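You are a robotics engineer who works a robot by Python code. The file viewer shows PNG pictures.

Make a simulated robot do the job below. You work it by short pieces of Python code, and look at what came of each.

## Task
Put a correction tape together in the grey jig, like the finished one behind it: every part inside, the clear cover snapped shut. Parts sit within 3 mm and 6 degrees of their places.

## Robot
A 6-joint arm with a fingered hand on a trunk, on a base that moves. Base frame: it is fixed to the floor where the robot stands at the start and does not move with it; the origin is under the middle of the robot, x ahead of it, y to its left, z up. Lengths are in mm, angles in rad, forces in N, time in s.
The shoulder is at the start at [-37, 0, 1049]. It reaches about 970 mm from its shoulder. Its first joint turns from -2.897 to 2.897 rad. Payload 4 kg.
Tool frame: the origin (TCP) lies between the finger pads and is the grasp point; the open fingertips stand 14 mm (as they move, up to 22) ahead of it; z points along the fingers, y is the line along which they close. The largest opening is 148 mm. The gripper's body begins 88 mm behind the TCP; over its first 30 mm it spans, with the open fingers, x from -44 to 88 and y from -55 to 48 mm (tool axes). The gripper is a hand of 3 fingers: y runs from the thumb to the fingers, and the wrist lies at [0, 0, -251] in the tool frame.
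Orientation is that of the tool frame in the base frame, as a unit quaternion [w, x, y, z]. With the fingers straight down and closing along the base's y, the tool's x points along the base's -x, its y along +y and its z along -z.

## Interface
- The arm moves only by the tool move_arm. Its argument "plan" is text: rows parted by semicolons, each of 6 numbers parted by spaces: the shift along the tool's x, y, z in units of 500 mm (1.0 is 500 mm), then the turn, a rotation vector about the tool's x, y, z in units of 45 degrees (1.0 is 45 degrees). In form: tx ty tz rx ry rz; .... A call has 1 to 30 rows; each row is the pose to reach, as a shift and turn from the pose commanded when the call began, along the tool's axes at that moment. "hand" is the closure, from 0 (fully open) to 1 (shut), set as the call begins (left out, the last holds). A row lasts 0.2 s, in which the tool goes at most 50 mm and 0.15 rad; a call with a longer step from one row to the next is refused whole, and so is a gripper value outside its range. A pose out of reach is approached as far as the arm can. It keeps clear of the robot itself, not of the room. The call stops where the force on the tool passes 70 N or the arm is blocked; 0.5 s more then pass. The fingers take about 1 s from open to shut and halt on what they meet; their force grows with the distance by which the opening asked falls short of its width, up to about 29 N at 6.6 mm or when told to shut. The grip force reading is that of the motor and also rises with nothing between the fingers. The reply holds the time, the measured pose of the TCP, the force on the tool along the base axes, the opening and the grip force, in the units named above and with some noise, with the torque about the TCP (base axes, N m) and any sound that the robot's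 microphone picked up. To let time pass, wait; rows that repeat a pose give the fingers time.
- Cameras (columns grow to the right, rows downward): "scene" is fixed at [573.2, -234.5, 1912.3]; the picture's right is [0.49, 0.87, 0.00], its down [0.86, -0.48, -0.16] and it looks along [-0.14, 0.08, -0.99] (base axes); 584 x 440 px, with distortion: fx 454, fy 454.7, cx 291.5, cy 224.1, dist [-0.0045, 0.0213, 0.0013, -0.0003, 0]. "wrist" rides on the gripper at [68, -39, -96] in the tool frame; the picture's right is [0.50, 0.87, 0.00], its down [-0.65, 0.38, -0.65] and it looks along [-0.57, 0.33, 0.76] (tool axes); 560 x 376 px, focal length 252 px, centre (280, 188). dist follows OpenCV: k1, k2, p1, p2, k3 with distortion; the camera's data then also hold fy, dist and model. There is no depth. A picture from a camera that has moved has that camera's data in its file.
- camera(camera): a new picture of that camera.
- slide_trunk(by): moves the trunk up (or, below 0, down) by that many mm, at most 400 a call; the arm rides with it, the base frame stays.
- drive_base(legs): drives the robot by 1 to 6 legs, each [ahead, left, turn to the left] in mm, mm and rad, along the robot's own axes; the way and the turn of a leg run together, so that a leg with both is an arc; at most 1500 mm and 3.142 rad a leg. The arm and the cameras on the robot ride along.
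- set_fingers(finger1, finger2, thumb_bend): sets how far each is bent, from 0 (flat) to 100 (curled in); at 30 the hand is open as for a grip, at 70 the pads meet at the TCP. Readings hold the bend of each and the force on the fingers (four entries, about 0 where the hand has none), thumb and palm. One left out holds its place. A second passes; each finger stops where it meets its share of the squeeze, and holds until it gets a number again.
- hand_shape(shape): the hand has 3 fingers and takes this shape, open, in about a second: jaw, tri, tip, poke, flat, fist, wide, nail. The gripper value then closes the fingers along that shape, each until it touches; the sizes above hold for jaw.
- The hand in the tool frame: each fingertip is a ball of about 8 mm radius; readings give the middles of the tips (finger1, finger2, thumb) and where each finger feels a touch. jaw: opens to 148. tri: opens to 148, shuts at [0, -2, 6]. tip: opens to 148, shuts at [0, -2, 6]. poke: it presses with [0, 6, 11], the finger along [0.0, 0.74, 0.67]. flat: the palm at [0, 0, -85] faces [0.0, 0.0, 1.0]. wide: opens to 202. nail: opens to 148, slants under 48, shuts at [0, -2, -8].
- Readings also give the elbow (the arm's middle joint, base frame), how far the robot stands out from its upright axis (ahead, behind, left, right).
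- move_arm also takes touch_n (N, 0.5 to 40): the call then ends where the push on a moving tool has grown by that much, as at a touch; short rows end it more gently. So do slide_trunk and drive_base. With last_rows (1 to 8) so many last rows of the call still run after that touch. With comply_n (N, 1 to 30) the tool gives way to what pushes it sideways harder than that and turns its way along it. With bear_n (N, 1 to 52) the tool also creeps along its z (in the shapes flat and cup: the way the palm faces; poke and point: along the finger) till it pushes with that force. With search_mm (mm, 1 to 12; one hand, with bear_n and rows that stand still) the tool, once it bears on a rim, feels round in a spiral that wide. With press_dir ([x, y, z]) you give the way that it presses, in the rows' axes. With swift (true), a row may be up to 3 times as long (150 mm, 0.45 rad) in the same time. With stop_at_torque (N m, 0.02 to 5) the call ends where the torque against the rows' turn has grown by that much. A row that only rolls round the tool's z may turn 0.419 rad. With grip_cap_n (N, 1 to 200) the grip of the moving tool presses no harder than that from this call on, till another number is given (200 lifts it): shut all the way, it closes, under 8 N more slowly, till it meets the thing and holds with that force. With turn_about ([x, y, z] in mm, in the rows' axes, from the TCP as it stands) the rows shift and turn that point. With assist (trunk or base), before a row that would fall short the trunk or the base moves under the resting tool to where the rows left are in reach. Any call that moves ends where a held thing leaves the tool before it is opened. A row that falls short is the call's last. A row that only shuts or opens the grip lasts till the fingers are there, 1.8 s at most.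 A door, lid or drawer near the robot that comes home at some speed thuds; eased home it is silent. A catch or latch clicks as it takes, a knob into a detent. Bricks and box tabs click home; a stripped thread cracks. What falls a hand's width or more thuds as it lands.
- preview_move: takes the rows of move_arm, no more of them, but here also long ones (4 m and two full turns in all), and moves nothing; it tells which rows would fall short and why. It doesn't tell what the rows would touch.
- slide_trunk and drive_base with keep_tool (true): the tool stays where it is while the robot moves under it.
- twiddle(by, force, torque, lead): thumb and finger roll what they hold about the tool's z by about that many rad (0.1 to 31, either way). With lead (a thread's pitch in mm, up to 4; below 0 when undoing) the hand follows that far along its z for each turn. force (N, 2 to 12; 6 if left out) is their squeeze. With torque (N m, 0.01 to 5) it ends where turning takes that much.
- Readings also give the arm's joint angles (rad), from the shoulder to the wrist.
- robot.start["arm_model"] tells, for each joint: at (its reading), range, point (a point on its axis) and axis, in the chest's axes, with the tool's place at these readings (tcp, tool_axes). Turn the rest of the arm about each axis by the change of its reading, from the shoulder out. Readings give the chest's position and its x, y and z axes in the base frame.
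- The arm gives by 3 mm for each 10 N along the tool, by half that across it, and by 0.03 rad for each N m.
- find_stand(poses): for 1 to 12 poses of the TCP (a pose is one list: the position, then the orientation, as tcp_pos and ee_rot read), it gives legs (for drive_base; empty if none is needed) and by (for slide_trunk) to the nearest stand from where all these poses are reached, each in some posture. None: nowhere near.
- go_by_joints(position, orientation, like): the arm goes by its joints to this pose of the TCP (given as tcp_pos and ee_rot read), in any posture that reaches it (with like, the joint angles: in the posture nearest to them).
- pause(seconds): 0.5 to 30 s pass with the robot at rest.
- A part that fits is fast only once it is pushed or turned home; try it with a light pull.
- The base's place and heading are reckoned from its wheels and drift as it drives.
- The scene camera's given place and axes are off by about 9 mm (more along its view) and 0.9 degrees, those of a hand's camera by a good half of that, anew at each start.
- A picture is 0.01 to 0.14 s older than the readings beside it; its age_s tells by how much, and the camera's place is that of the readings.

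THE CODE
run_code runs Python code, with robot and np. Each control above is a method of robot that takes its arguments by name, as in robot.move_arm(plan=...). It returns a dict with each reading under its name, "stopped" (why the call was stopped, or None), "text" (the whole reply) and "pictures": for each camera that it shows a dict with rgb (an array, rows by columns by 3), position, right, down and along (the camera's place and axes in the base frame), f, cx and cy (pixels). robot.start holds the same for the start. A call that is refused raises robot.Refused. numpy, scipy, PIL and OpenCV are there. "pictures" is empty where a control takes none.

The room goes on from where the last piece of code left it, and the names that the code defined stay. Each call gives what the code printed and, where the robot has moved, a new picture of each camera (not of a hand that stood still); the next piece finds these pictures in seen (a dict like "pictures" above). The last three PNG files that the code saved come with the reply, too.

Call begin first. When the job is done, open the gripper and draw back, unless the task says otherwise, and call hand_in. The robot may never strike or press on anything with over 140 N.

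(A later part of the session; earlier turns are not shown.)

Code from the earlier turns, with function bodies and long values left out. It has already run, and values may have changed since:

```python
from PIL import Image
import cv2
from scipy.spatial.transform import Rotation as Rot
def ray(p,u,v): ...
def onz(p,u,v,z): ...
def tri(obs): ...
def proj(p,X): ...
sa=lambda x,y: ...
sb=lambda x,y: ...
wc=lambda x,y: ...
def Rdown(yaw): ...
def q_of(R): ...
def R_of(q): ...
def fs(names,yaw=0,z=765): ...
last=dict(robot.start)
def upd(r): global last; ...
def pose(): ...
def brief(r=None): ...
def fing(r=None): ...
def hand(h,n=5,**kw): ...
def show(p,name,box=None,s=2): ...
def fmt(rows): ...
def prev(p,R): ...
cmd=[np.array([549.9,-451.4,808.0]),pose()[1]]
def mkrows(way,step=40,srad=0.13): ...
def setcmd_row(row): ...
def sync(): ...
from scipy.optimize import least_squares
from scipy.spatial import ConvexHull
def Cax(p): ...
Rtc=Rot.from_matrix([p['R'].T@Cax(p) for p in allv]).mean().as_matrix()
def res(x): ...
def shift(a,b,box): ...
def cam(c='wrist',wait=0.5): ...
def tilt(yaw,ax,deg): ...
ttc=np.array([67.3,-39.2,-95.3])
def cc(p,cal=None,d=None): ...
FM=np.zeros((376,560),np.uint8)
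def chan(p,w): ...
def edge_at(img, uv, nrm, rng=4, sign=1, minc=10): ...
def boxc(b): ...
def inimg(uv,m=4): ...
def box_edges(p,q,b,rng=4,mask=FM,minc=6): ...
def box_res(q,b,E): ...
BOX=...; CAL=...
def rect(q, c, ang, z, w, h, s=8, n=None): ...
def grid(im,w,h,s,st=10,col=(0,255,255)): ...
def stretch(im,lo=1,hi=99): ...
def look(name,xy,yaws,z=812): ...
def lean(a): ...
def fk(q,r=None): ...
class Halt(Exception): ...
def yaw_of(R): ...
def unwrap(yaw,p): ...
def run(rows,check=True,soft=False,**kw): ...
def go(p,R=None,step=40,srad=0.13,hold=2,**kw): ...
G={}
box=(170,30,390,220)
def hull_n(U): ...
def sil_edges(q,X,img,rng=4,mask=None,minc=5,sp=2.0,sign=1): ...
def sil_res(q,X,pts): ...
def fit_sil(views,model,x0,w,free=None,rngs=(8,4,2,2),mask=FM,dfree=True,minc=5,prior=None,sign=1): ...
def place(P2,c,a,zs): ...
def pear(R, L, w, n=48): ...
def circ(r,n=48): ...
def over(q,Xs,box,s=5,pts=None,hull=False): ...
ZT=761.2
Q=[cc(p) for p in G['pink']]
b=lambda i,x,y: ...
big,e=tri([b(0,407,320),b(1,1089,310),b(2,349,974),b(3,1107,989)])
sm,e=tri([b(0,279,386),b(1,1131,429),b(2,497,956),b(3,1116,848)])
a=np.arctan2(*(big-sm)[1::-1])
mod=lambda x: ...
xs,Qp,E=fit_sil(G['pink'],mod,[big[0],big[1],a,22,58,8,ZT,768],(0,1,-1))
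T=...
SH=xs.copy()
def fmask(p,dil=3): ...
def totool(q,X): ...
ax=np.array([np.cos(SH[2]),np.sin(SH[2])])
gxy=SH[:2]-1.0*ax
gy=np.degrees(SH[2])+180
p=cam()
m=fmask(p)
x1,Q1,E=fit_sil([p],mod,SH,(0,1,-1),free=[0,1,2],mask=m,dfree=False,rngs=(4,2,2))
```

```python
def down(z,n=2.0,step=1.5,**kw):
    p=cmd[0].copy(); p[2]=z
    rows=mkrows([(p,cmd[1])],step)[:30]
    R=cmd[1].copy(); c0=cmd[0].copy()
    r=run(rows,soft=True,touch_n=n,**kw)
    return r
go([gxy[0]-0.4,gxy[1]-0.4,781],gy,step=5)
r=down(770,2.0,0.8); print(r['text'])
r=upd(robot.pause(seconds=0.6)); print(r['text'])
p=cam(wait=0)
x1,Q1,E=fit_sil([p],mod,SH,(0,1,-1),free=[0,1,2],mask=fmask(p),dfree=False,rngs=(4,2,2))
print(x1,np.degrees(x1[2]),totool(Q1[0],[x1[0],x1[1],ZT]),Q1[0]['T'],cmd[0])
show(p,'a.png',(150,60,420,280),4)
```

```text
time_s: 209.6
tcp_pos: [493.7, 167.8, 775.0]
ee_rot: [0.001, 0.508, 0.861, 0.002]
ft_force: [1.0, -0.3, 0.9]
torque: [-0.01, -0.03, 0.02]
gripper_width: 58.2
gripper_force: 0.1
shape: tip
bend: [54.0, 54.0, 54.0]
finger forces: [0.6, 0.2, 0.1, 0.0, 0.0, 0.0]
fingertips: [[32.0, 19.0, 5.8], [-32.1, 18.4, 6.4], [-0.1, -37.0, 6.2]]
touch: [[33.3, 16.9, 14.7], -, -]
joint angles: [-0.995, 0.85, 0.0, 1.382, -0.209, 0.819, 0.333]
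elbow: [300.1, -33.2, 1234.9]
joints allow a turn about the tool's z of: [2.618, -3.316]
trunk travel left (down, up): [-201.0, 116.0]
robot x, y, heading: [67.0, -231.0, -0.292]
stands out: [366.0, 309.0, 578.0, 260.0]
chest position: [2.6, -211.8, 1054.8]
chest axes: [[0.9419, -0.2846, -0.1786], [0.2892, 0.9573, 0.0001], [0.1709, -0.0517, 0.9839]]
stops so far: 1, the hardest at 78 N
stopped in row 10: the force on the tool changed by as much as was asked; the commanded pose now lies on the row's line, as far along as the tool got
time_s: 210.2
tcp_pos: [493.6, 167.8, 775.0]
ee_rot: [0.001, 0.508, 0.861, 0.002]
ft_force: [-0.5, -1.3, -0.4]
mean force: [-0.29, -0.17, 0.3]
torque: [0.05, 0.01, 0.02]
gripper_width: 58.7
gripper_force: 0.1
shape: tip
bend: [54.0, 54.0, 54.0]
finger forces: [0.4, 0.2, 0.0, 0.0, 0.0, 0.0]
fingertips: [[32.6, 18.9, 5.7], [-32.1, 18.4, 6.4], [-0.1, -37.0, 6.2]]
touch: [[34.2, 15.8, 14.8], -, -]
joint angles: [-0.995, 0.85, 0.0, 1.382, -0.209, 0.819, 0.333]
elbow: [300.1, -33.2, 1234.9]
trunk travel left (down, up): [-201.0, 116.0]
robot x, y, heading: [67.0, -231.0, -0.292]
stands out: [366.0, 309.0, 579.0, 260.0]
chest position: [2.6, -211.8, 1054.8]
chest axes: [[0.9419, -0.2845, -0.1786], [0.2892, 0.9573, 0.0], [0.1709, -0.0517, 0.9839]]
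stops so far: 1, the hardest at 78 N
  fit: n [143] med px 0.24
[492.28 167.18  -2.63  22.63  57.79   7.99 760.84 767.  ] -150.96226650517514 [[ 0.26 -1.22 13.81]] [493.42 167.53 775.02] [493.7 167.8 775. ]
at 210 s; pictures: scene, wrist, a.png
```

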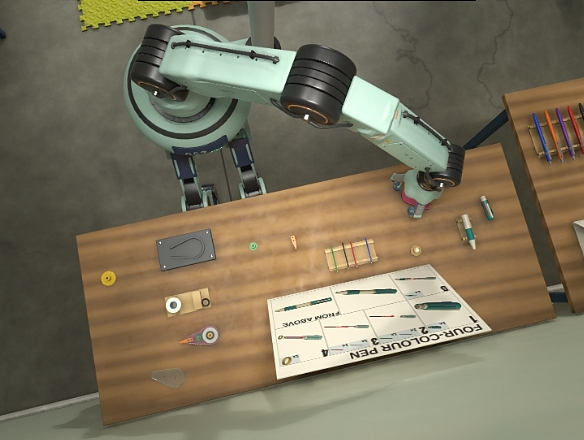

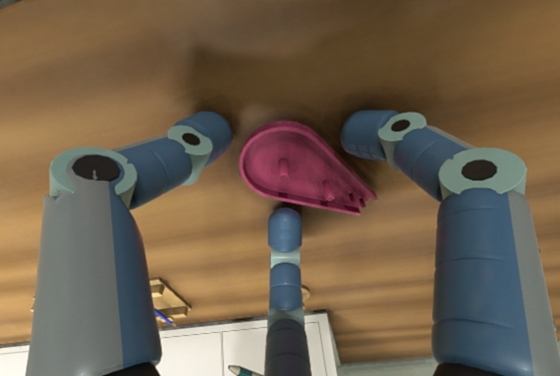

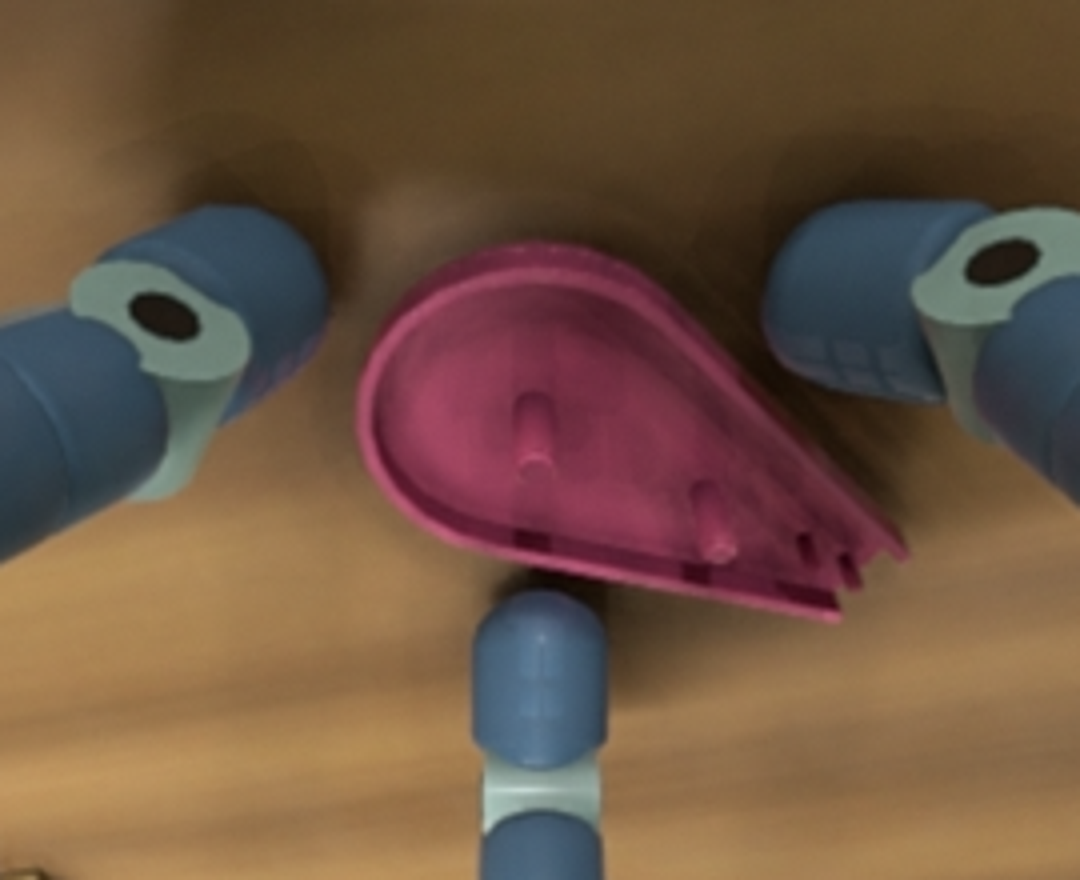

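```python
def down(z,n=2.0,step=1.5,**kw):
    c0,R=cmd[0].copy(),cmd[1].copy(); p=c0.copy(); p[2]=z
    rows=mkrows([(p,R)],step); assert len(rows)<=30
    r=run(rows,soft=True,touch_n=n,**kw)
    if r['stopped'] and 'on the row' in r['text']: cmd[0][:2]=c0[:2]; cmd[1]=R
    print('down:',r['tcp_pos'],r['ft_force'],r['stopped'])
    return r
def rel(dx=0,dy=0,dz=0,dyaw=0,step=8,**kw):
    return go(cmd[0]+[dx,dy,dz],Rot.from_rotvec([0,0,np.radians(dyaw)]).as_matrix()@cmd[1],step=step,**kw)
cmd[1]=Rdown(gy); cmd[0][:2]=gxy-0.4
rel(dz=0.6)
r=hand(1.0,8,grip_cap_n=7); print(r['text']); 
p1=cam()
rel(dz=20,step=4); fing(); brief(); p=cam()
show(np.hstack([p1['rgb'][60:280,150:420],p['rgb'][60:280,150:420]]),'a.png',s=3)
```

```text
time_s: 213.4
tcp_pos: [494.9, 168.3, 777.4]
ee_rot: [0.002, 0.508, 0.861, 0.002]
ft_force: [0.8, 0.4, 4.6]
mean force: [0.43, 0.16, 3.42]
torque: [-0.01, 0.0, -0.01]
gripper_width: 37.5
gripper_force: 6.7
shape: tip
bend: [61.0, 61.0, 61.0]
finger forces: [5.7, 6.1, 0.0, 0.1, 4.4, 0.0]
fingertips: [[23.6, 12.0, 4.7], [-23.2, 11.6, 5.4], [0.3, -23.4, 3.8]]
touch: [[18.4, 14.2, 13.2], [-19.1, 14.1, 12.2], [0.1, -22.3, 12.6]]
joint angles: [-0.995, 0.846, 0.0, 1.381, -0.209, 0.822, 0.333]
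elbow: [300.6, -38.2, 1235.4]
joints allow a turn about the tool's z of: [2.618, -3.316]
trunk travel left (down, up): [-201.0, 116.0]
robot x, y, heading: [67.0, -231.0, -0.292]
stands out: [360.0, 309.0, 573.0, 260.0]
chest position: [2.5, -212.0, 1054.8]
chest axes: [[0.9419, -0.2845, -0.1785], [0.2892, 0.9573, 0.0003], [0.1708, -0.0519, 0.9839]]
stops so far: 1, the hardest at 78 N
tip w 37.2 bend [61.0, 61.0, 61.0] tips [[23.6, 12.0, 4.7], [-22.7, 10.5, 4.6], [0.3, -23.4, 3.8]] ff [4.4, 4.4, 0.0, 0.0, 2.5, 0.1] [('touch', [[18.8, 14.7, 13.1], [-19.1, 14.1, 13.2], [-0.3, -23.4, 12.8]])]
t 215.4 pos [494.1, 166.7, 796.2] yaw 28.9 z [0.004, -0.0, -1.0] F [-0.2, -0.8, 0.1] w 37.2 gf 7.6 stop None snd []
at 216 s; pictures: scene, wrist, a.png
```

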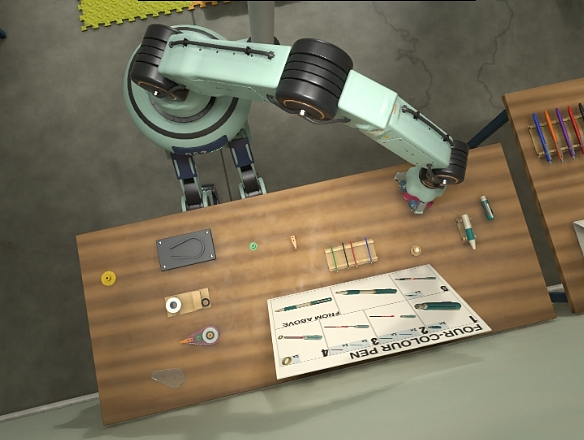

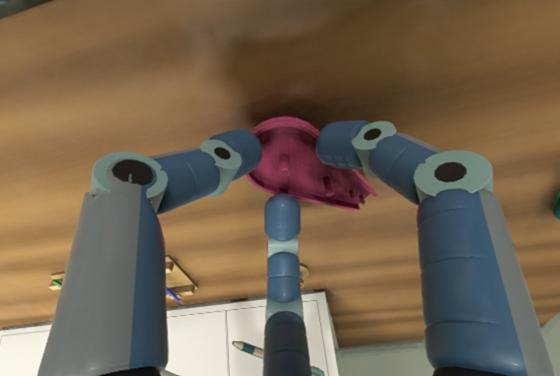

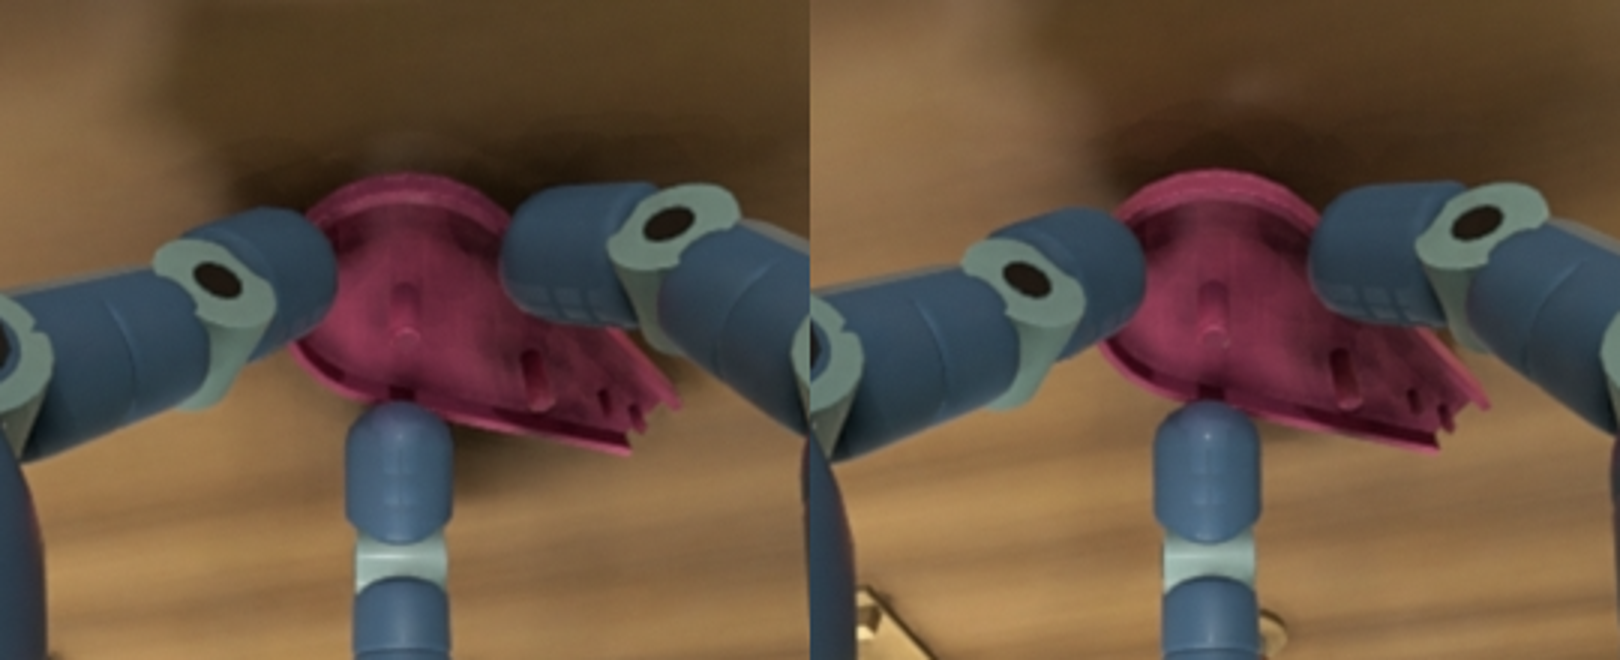

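```python
def toolcam(p):
    # a fake view whose "world" is the tool frame flipped (x,-y,-z) so that z is up
    F=np.diag([1,-1,-1.]); C2=F@Rtc@Rot.from_rotvec(CAL[3:6]).as_matrix()
    return dict(rgb=p['rgb'],position=F@(ttc+CAL[:3]),right=C2[:,0],down=C2[:,1],along=C2[:,2],f=p['f']+CAL[6],cx=p['cx']-.5,cy=p['cy']-.5)
def rigid(P,x):
    # x: pos(3), yaw, tiltx, tilty
    return P@(Rot.from_rotvec([x[4],x[5],0])*Rot.from_rotvec([0,0,x[3]])).as_matrix().T+x[:3]
def fit1(q,model,x0,img,free,mask=None,rngs=(6,3,2,2),minc=5,prior=None,sign=1,extra=None):
    x=np.array(x0,float); free=list(free)
    for rng in rngs:
        Xs=model(x); Xs=Xs if isinstance(Xs,list) else [Xs]
        ims=img if isinstance(img,list) else [img]*len(Xs); ms=mask if isinstance(mask,list) else [mask]*len(Xs)
        E=[sil_edges(q,X,im,rng,m,minc,sp=1.5,sign=sign) for X,im,m in zip(Xs,ims,ms)]
        def f(y):
            xx=x.copy(); xx[free]=y; Xs=model(xx); Xs=Xs if isinstance(Xs,list) else [Xs]
            return np.concatenate([sil_res(q,X,e)/0.4 for X,e in zip(Xs,E)]+([np.atleast_1d(prior(xx))] if prior else []))
        s=least_squares(f,x[free],loss='cauchy',x_scale='jac',max_nfev=30); x[free]=s.x
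    sd=np.sqrt(np.diag(np.linalg.pinv(s.jac.T@s.jac)))
    print('  fit1: n',[len(e) for e in E],'med px %.2f'%(np.median(np.abs(s.fun))*.4),'sd',sd.round(3).tolist())
    return x,np.vstack(E)
SHELL=place(pear(22.6,57.8,8.0),np.zeros(2),0,[0,6.15])
def pins(x): return [rigid(np.c_[circ(r,20)+[px,0],np.full(20,z)],x) for px,r,z in((0,2.4,12.6),(-28,2,12.9),(0,2.4,1.5),(-28,2,1.5))]
q=toolcam(p); m=fmask(p,3)
for free in([0,1,2,3],range(6)):
    xh,E=fit1(q,lambda x:rigid(SHELL,x),[0,1,-16,np.pi/2,0,0],chan(p,(0,1,-1)),free,m); print(xh[:3],np.degrees(xh[3:]))
im=over(q,[rigid(SHELL,xh)]+pins(xh),(220,100,400,230),8,E,True); show(im,'a.png',s=1)
```

```text
fit1: n [146] med px 0.10 sd [0.067, 0.067, 0.113, 0.001]
[  0.57   0.95 -18.44] [89.24  0.    0.  ]
  fit1: n [147] med px 0.10 sd [0.268, 0.165, 0.455, 0.003, 0.005, 0.012]
[  0.17   0.73 -19.12] [89.51 -0.45  0.84]
at 216 s; pictures: a.png
```

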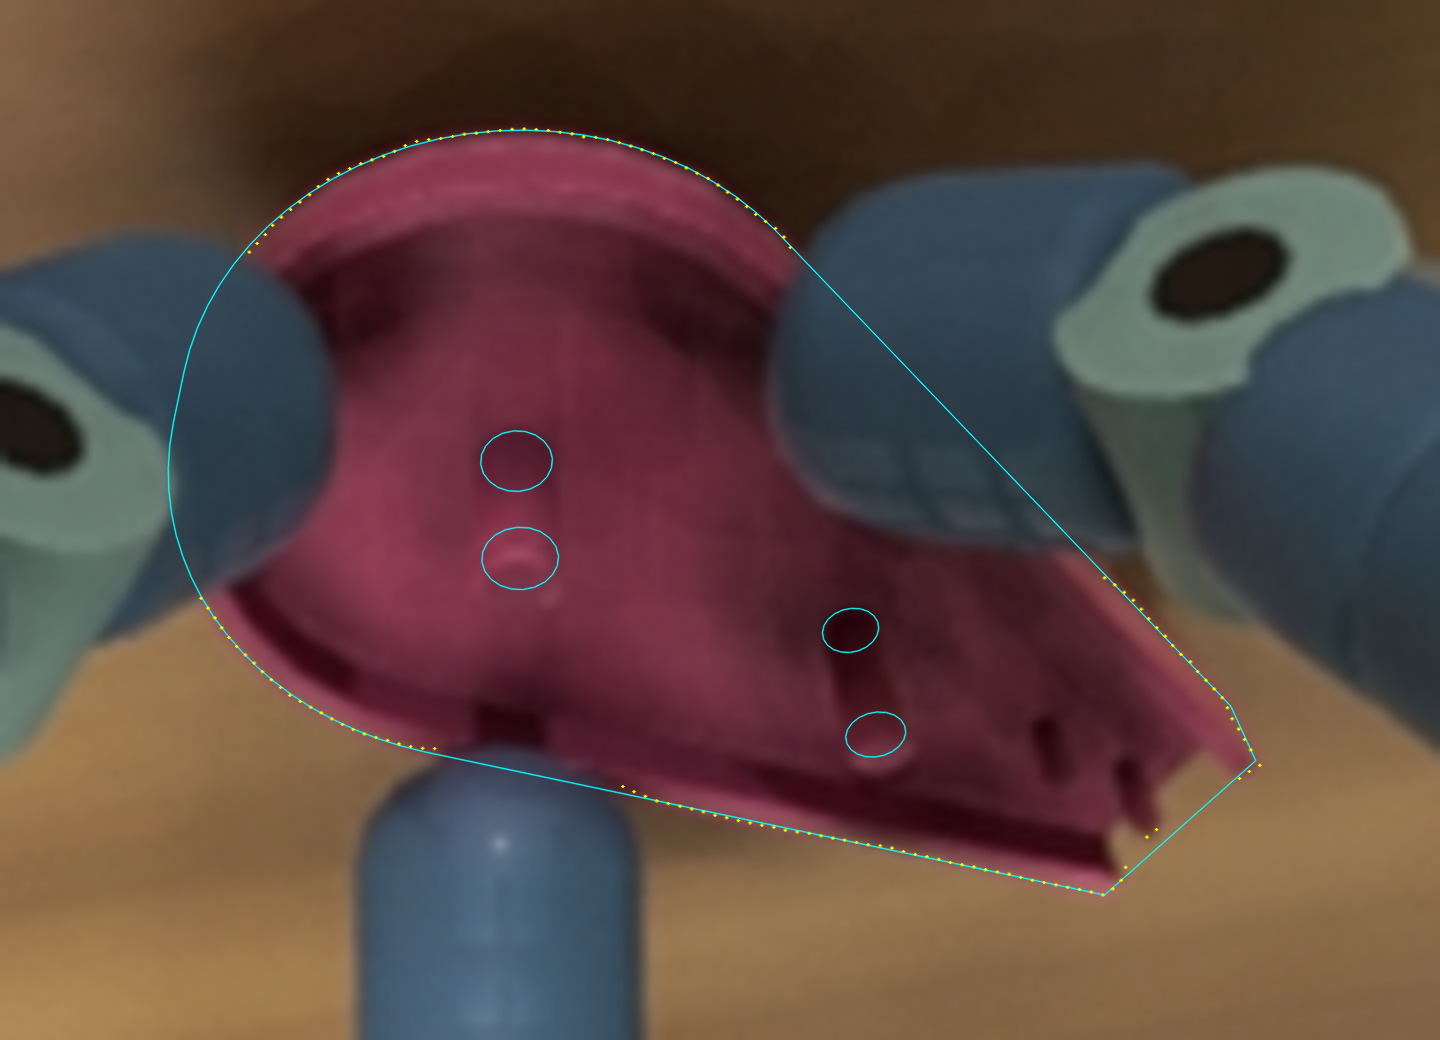

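```python
JU=np.array([np.cos(BOX[2]),np.sin(BOX[2])]); JV=np.array([-JU[1],JU[0]]); JA=np.degrees(BOX[2])
PIN=BOX[:2]+20*JU; print(PIN)
go([490,150,806],gy,step=6)
go([450,-50,806],-40,step=10,srad=0.06); fing()
go([400,-260,806],-107,step=10,srad=0.06); fing()
go([PIN[0],PIN[1]-1,800],JA-180+0.6,step=8); fing(); brief()
p=cam(); show(p,'a.png',s=2.4)
```

```text
[ 335.61 -384.46]
tip w 37.2 bend [61.0, 61.0, 61.0] tips [[23.6, 12.0, 4.7], [-22.7, 10.5, 4.6], [0.3, -23.4, 3.8]] ff [4.1, 4.2, 0.0, 0.0, 2.5, 0.0] [('touch', [[19.4, 14.8, 13.2], [-19.3, 13.8, 14.5], [0.6, -22.8, 13.4]])]
tip w 37.2 bend [61.0, 61.0, 61.0] tips [[23.6, 12.0, 4.7], [-21.5, 10.6, 5.5], [0.3, -23.4, 3.8]] ff [4.1, 4.1, 0.0, 0.1, 2.3, 0.0] [('touch', [[18.6, 15.0, 13.9], [-18.5, 14.4, 14.4], [1.0, -23.3, 13.3]])]
tip w 37.2 bend [61.0, 61.0, 61.0] tips [[23.6, 12.0, 4.7], [-21.5, 10.6, 5.5], [0.3, -23.4, 3.8]] ff [4.1, 4.1, 0.0, 0.0, 2.3, 0.0] [('touch', [[19.4, 14.2, 13.5], [-18.9, 14.1, 13.4], [0.8, -22.7, 13.5]])]
t 231.2 pos [336.1, -384.1, 799.5] yaw -106.3 z [-0.002, 0.002, -1.0] F [0.1, -0.8, 0.0] w 37.2 gf 7.2 stop None snd []
at 232 s; pictures: scene, wrist, a.png
```

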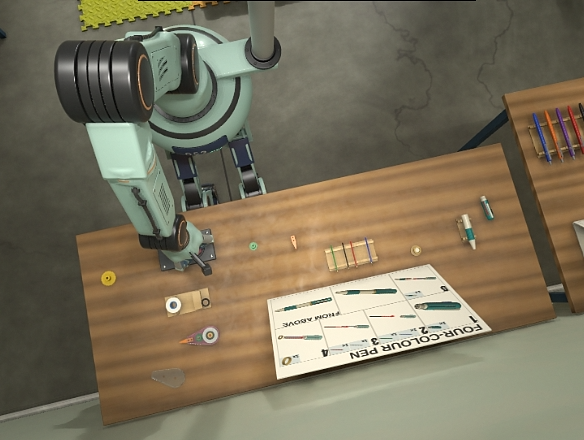

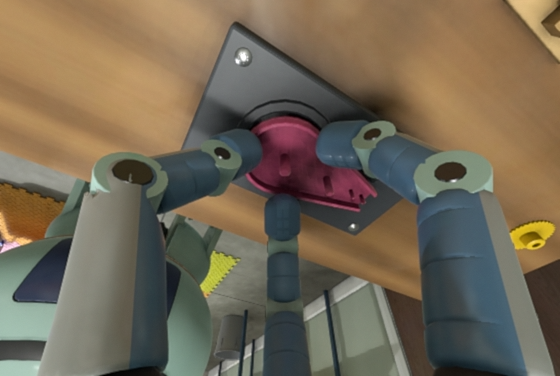

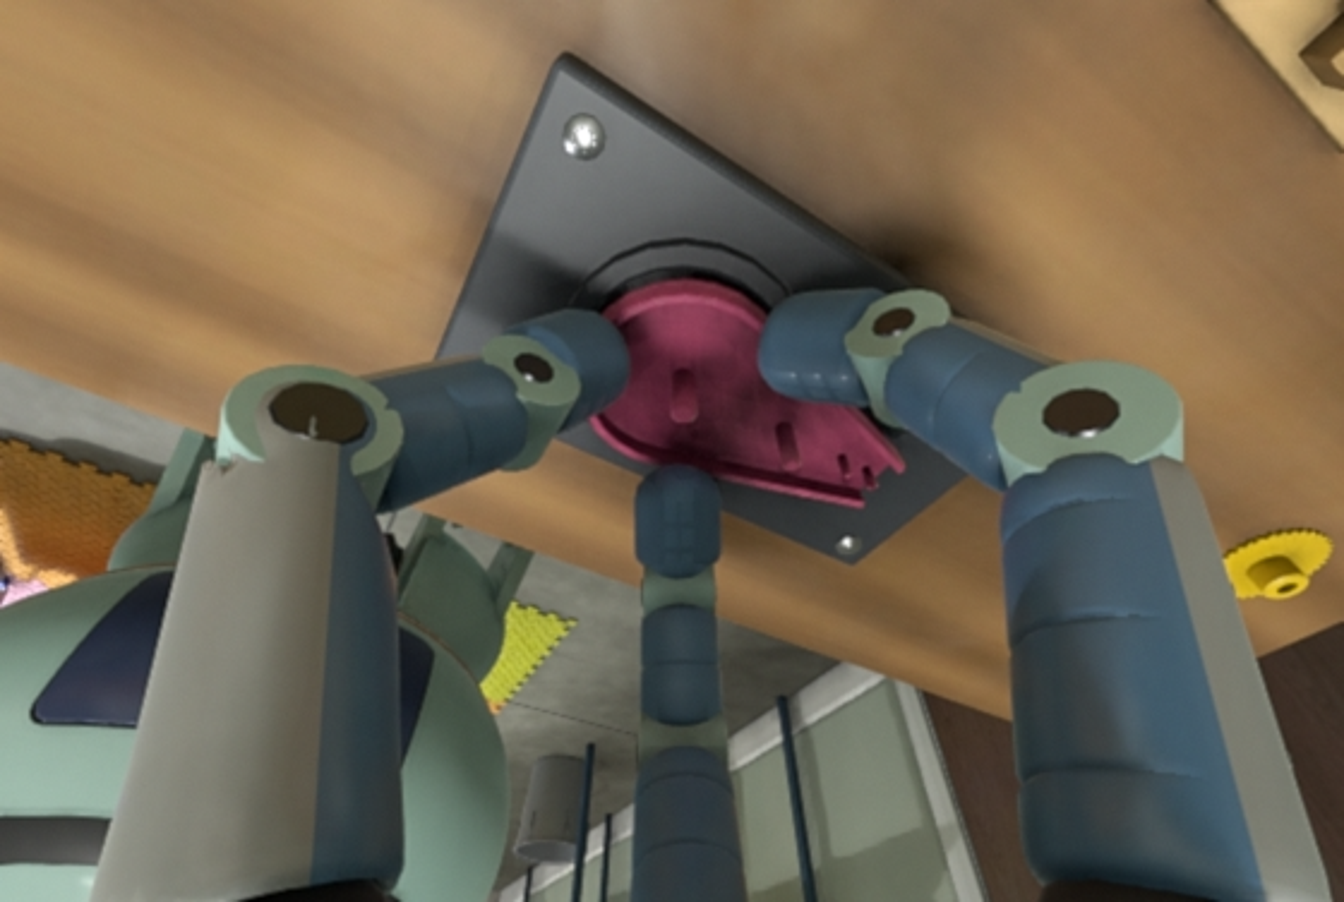

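```python
def fingermask(p,grow=1.0):
    # rough capsules from the tips to the finger roots, plus colour
    q=toolcam(p); m=np.zeros((376,560),np.uint8); F=np.array([1,-1,-1.])
    for t,ang in zip(np.array(p['tips']),(30,150,270)):
        e=np.array([np.cos(np.radians(ang)),np.sin(np.radians(ang)),0]); r=t@e
        kn=e*(22+0.6*r+(8 if t[2]<-3 else 0))+[0,0,-33]
        pts=[(t,9),(t+e*(10 if r<50 else 4)+[0,0,-11 if t[2]>-3 else -4],11.5),(kn,14),(e*36+[0,0,-85],15)]
        for (a,ra),(b,rb) in zip(pts[:-1],pts[1:]):
            for s in np.linspace(0,1,8):
                c=(a+(b-a)*s)*F; rr=(ra+(rb-ra)*s)*grow; u=proj(q,c)[0]; dd=(c-q['position'])@q['along']
                if dd>15: cv2.circle(m,(int(u[0]),int(u[1])),int(q['f']*rr/dd*1.05+2),1,-1)
    return m
def loc(p,rngs=(6,3,2)):
    d=np.zeros(6); m=fingermask(p)|fmask(p,3)
    pk=cv2.dilate((chan(p,(0,1,-1))<-15).astype(np.uint8)*(chan(p,(1,-1,0))>30).astype(np.uint8),np.ones((9,9),np.uint8))
    m=m|pk
    for rng in rngs:
        E=box_edges(p,cc(p,None,d),BOX,rng,m,4)
        s=least_squares(lambda d:np.r_[box_res(cc(p,None,d),BOX,E)/0.3,d[:3]/0.7,d[3:]/0.0008],d,loss='cauchy',x_scale='jac'); d=s.x
    p['d']=d; p['E']=E
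    sd=np.sqrt(np.diag(np.linalg.inv(s.jac.T@s.jac)))
    print('  loc d',d[:3],np.degrees(d[3:]),'n',[len(e[2]) for e in E],'med %.2f'%(np.median(np.abs(s.fun))*.3),'sd',sd[:3])
    return cc(p)
def tojig(X): X=np.array(X,float); d=X[...,:2]-PIN; return np.stack([d@JU,d@JV,X[...,2]-BOX[5]],-1)
def fromjig(u,v,h=0): return np.r_[PIN+u*JU+v*JV,BOX[5]+h]
def shell_meas(p,free=(0,1,2,3)):
    q=loc(p); x0=np.r_[q['T']+q['Rt']@[0.5,-1,18.5],BOX[2],0,0]
    x,E=fit1(q,lambda x:rigid(SHELL,x),x0,chan(p,(-1,1,0)),free,fmask(p,3)|fingermask(p,.8))
    print('shell in jig',tojig(x[:3]),'dyaw %.2f'%np.degrees(x[3]-BOX[2]),'tilt',np.degrees(x[4:]),'in tool',totool(q,x[:3]),'T-cmd',q['T']-cmd[0])
    return q,x,E
q,x,E=shell_meas(p); shell_meas(p,range(6))
im=over(q,[rigid(SHELL,x),boxc(BOX)],(130,10,450,260),4,np.vstack([E]+[e[2] for e in p['E']]),True); show(im,'a.png',s=1)
mm=fingermask(p); show((p['rgb']*(1-.4*mm[...,None])).astype(np.uint8),'b.png',s=1.5)
```

```text
loc d [ 0.06 -0.08  0.59] [-0.   -0.    0.08] n [24, 46, 59, 2] med 0.04 sd [0.1  0.12 0.16]
  fit1: n [117] med px 0.10 sd [0.109, 0.067, 0.197, 0.003]
shell in jig [ 0.56 -1.57 11.77] dyaw 0.07 tilt [0. 0.] in tool [[ 0.9  -1.03 17.74]] T-cmd [ 0.51  0.28 -0.39]
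  loc d [ 0.06 -0.08  0.59] [-0.   -0.    0.08] n [24, 46, 59, 2] med 0.04 sd [0.1  0.12 0.16]
  fit1: n [115] med px 0.09 sd [0.411, 0.1, 0.708, 0.018, 0.018, 0.014]
shell in jig [ 0.59 -1.43 11.46] dyaw -1.09 tilt [1.11 0.06] in tool [[ 0.76 -1.07 18.05]] T-cmd [ 0.51  0.28 -0.39]
at 232 s; pictures: a.png, b.png
```

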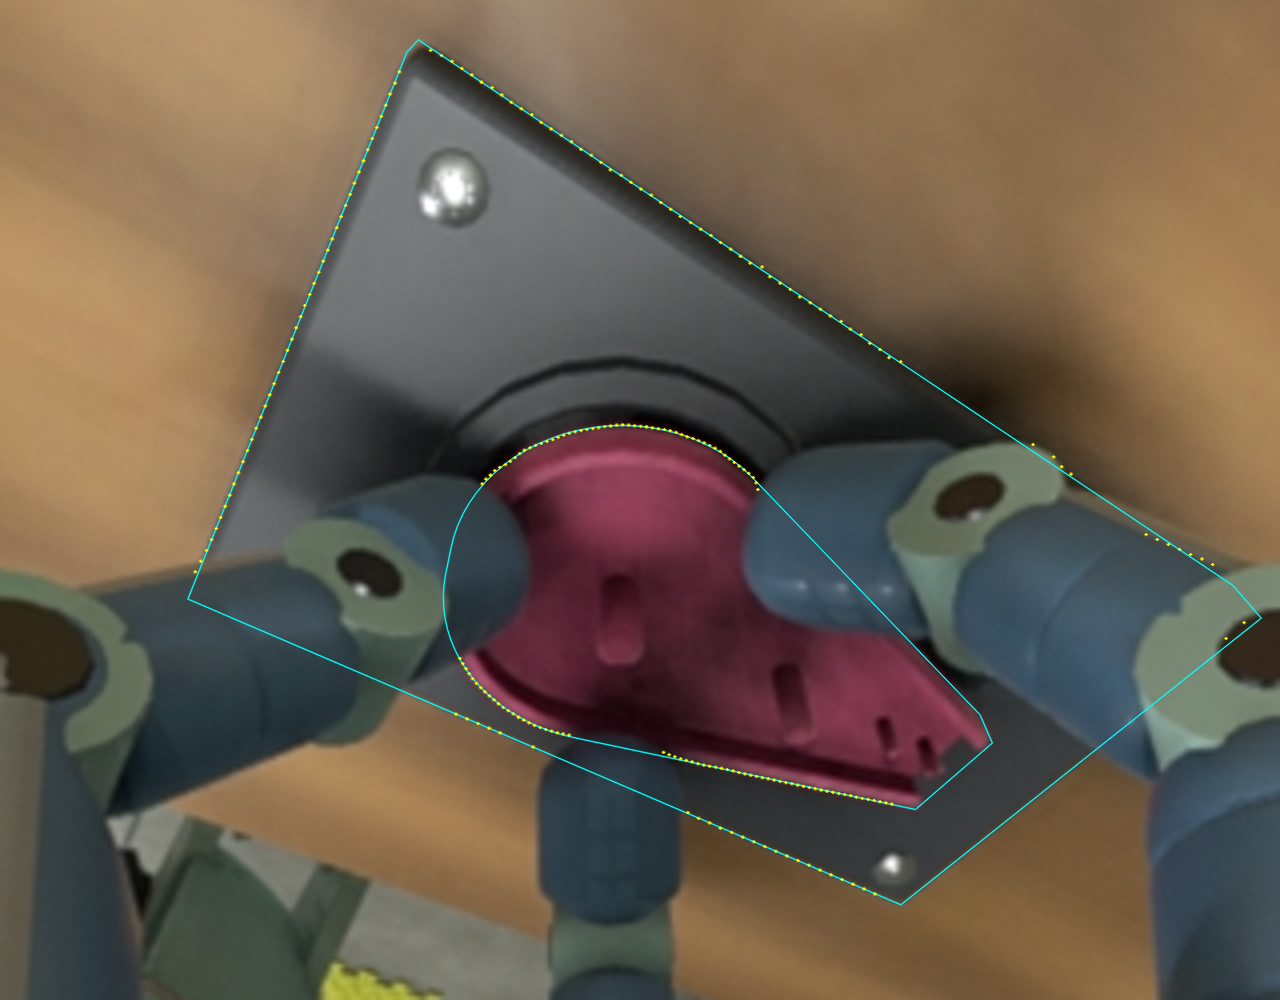

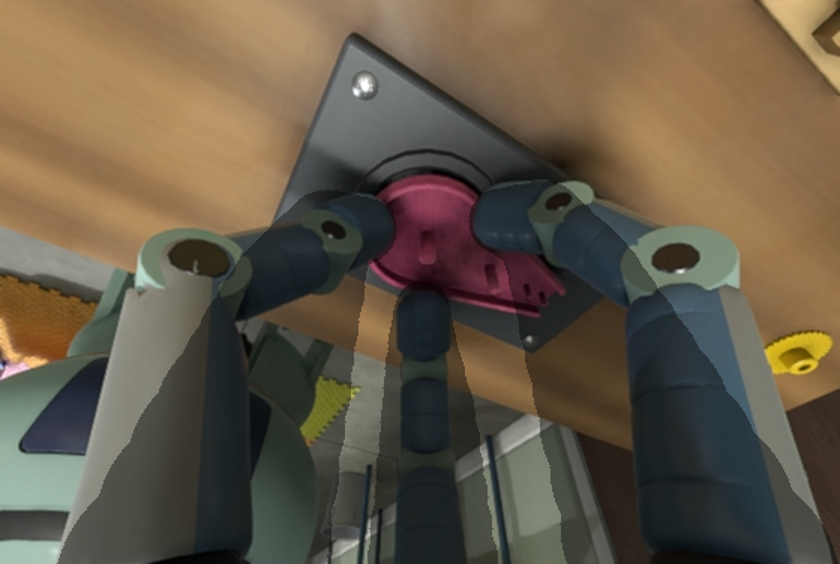

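```python
def fingermask(p,grow=1.0):
    q=toolcam(p); m=np.zeros((376,560),np.uint8); F=np.array([1,-1,-1.])
    for t,ang in zip(np.array(p['tips']),(30,150,270)):
        e=np.array([np.cos(np.radians(ang)),np.sin(np.radians(ang)),0]); r=t@e
        kn=e*(38+0.5*r+(8 if t[2]<-3 else 0))+[0,0,-26]
        pts=[(t,8.5),(t+e*(11 if r<50 else 4)+[0,0,-7 if t[2]>-3 else -2],10.5),(kn,11.5),(e*42+[0,0,-75],12.5)]
        for (a,ra),(b,rb) in zip(pts[:-1],pts[1:]):
            for s in np.linspace(0,1,10):
                c=(a+(b-a)*s)*F; rr=(ra+(rb-ra)*s)*grow; u=proj(q,c)[0]; dd=(c-q['position'])@q['along']
                if dd>15: cv2.circle(m,(int(u[0]),int(u[1])),int(q['f']*rr/dd*1.05+2),1,-1)
    return m
def jrel(du=0,dv=0,dz=0,dyaw=0,**kw):
    d=du*JU+dv*JV; return rel(d[0],d[1],dz,dyaw,**kw)
jrel(-0.5,1.4,-6.5,step=2)
p=cam(); q,x,E=shell_meas(p)
mm=fingermask(p); show((p['rgb']*(1-.4*mm[...,None])).astype(np.uint8),'b.png',s=1.5)
im=over(q,[rigid(SHELL,x)],(200,80,420,240),6,E,True); show(im,'a.png',s=1)
```

```text
loc d [ 0.58  0.64 -0.6 ] [-0.   -0.01  0.08] n [33, 37, 50, 13] med 0.04 sd [0.1  0.1  0.12]
  fit1: n [142] med px 0.29 sd [0.13, 0.087, 0.174, 0.002]
shell in jig [0.01 0.48 3.56] dyaw -1.06 tilt [0. 0.] in tool [[-0.25 -1.03 19.58]] T-cmd [ 1.02  0.07 -0.27]
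at 234 s; pictures: scene, wrist, b.png, a.png
```

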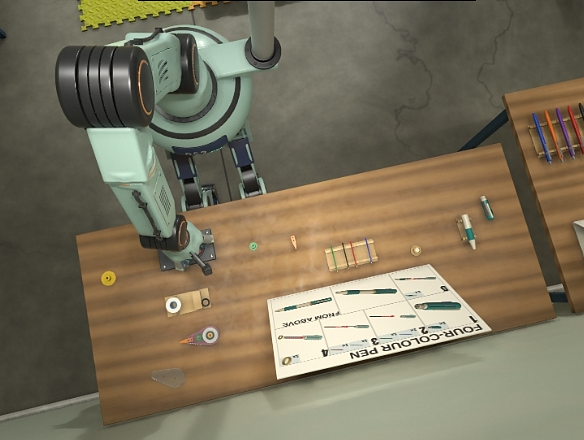

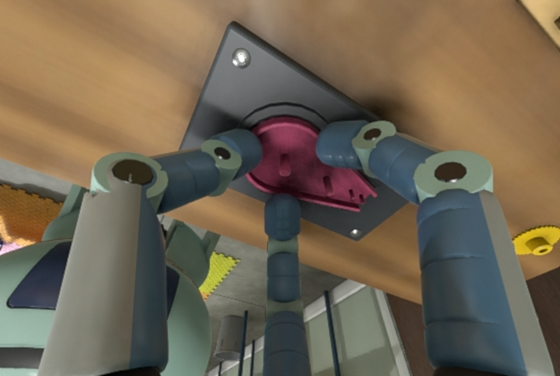

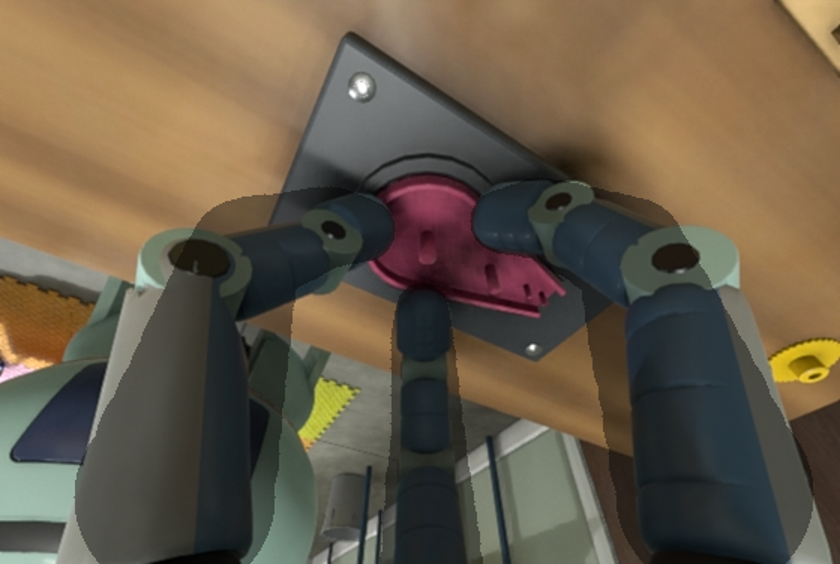

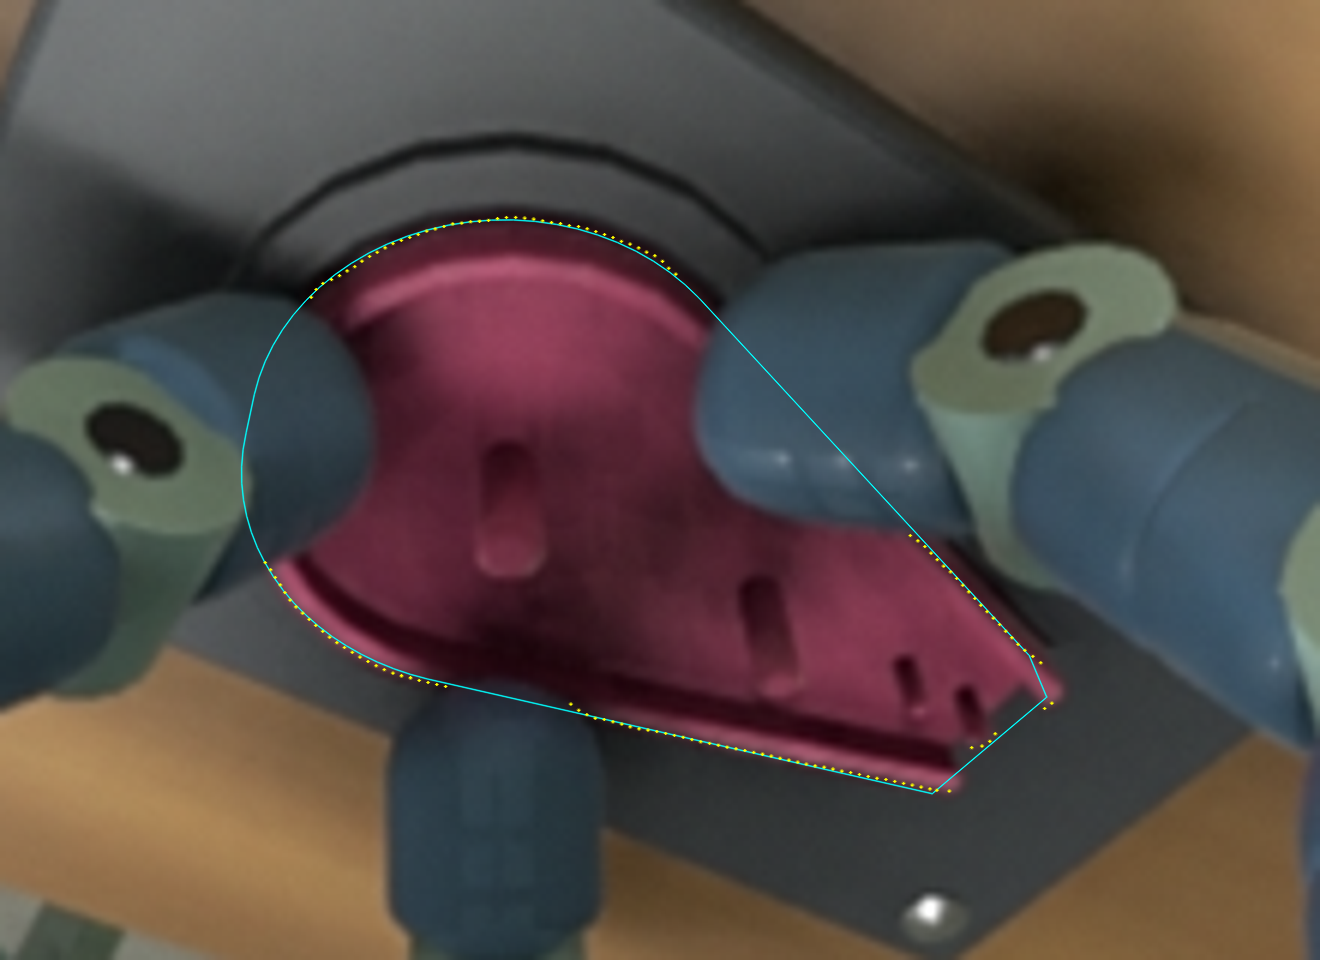

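```python
def inhand(q,v): return tojig(q['T']+q['Rt']@np.array(v))
SHT=[0.7,-1.0,18.1]; print(inhand(q,SHT))
jrel(0,0.5,0); p=cam(); q=loc(p); print(inhand(q,SHT))
r=down(785,2.0,0.6); p=cam(); q=loc(p); print(inhand(q,SHT)); fing(); print(last['mean force'])
show(p,'a.png',(200,80,420,240),6)
```

```text
[-0.02 -0.47  5.03]
  loc d [-0.17 -0.32 -0.19] [-0.02 -0.    0.04] n [34, 38, 52, 13] med 0.05 sd [0.09 0.13 0.12]
[-0.66  0.21  5.17]
down: [333.8, -384.7, 791.3] [0.7, -0.3, -0.8] stopped in row 5: the force on the tool changed by as much as was asked; the commanded pose now lies on the row's line, as far along as the tool got
  loc d [ 0.46  0.27 -0.11] [ 0.01 -0.    0.11] n [33, 38, 49, 12] med 0.05 sd [0.09 0.1  0.12]
[-0.28  0.5   2.88]
tip w 37.2 bend [61.0, 61.0, 61.0] tips [[23.6, 12.0, 4.7], [-21.5, 10.6, 5.5], [0.3, -23.4, 3.8]] ff [5.1, 4.5, 0.0, 0.1, 3.6, 0.0] [('touch', [[20.5, 15.0, 14.1], [-18.0, 14.3, 13.9], [0.1, -22.5, 12.8]])]
[0.01, -0.29, -0.02]
at 237 s; pictures: scene, wrist, a.png
```

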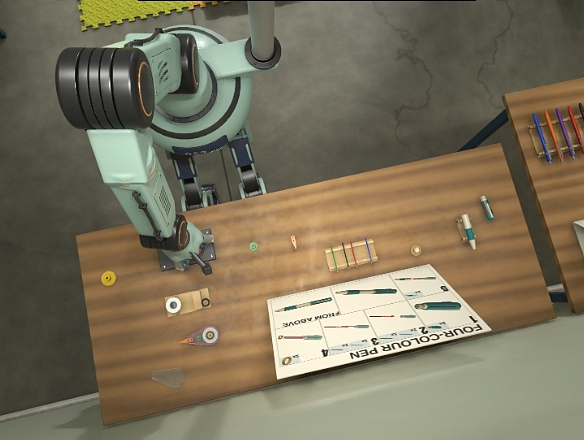

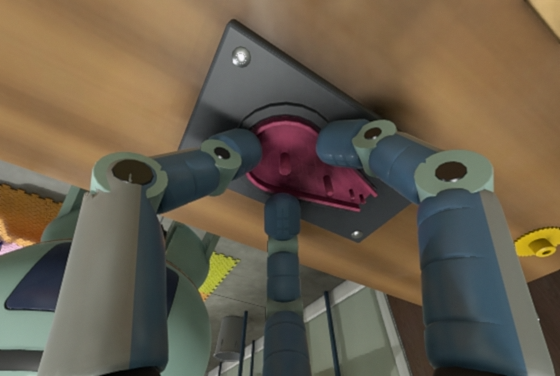

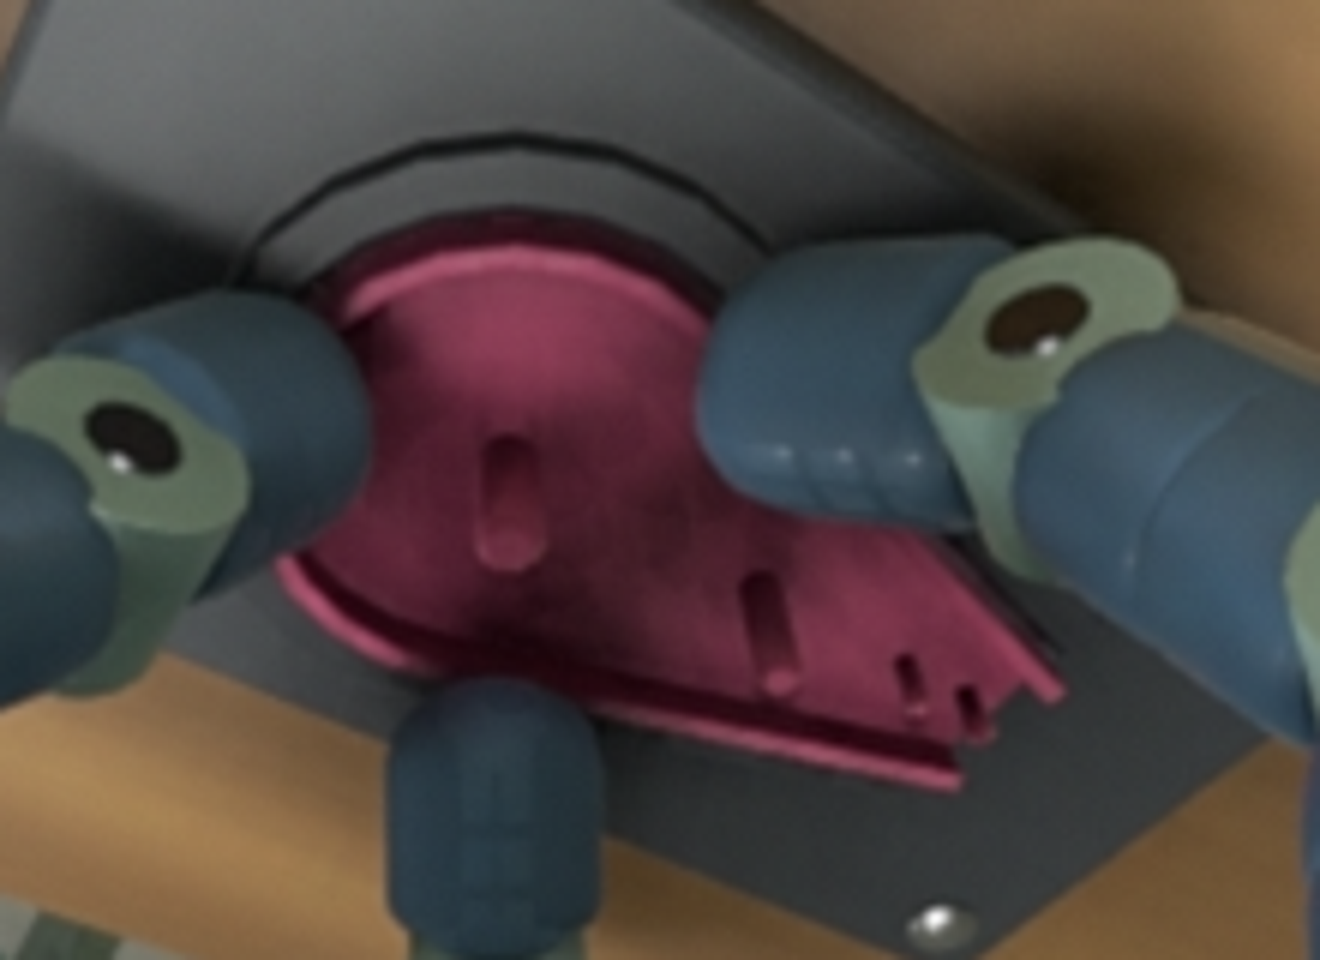

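```python
def nchan(p,w,c=25):
    a=p['rgb'].astype(float); return 255*(a@np.array(w,float))/(a.sum(2)+c)
def shell_meas(p,free=(0,1,2,3),x0=None):
    q=cc(p) if 'd' in p else loc(p)
    if x0 is None: x0=np.r_[q['T']+q['Rt']@[0.5,-1,18.2],BOX[2],0,0]
    x,E=fit1(q,lambda x:rigid(SHELL,x),x0,nchan(p,(-1,1,0)),free,fmask(p,3),rngs=(4,3,2,2))
    print('shell in jig',tojig(x[:3]),'dyaw %.2f'%np.degrees(x[3]-BOX[2]),'tilt',np.degrees(x[4:]),'in tool',totool(q,x[:3]))
    return q,x,E
shell_meas(p,range(6)); shell_meas(p,(0,1,3)); q,x,E=shell_meas(p)
wall=np.array([fromjig(a,b,3) for a,b in pear(23.2,58,8.7)])
im=over(q,[rigid(SHELL,x),wall],(220,100,400,230),8,E,True); show(im,'a.png',s=1)
```

```text
fit1: n [155] med px 0.28 sd [0.369, 0.148, 0.622, 0.004, 0.005, 0.012]
shell in jig [0.44 1.13 0.61] dyaw -0.58 tilt [ 0.65 -4.12] in tool [[ 0.08 -1.71 20.37]]
  fit1: n [143] med px 0.26 sd [0.048, 0.079, 0.002]
shell in jig [0.18 0.48 2.78] dyaw -0.91 tilt [0. 0.] in tool [[ 0.72 -1.46 18.2 ]]
  fit1: n [152] med px 0.21 sd [0.099, 0.095, 0.173, 0.002]
shell in jig [-0.94  2.85 -2.95] dyaw 0.20 tilt [0. 0.] in tool [[-1.65 -0.34 23.92]]
at 237 s; pictures: a.png
```

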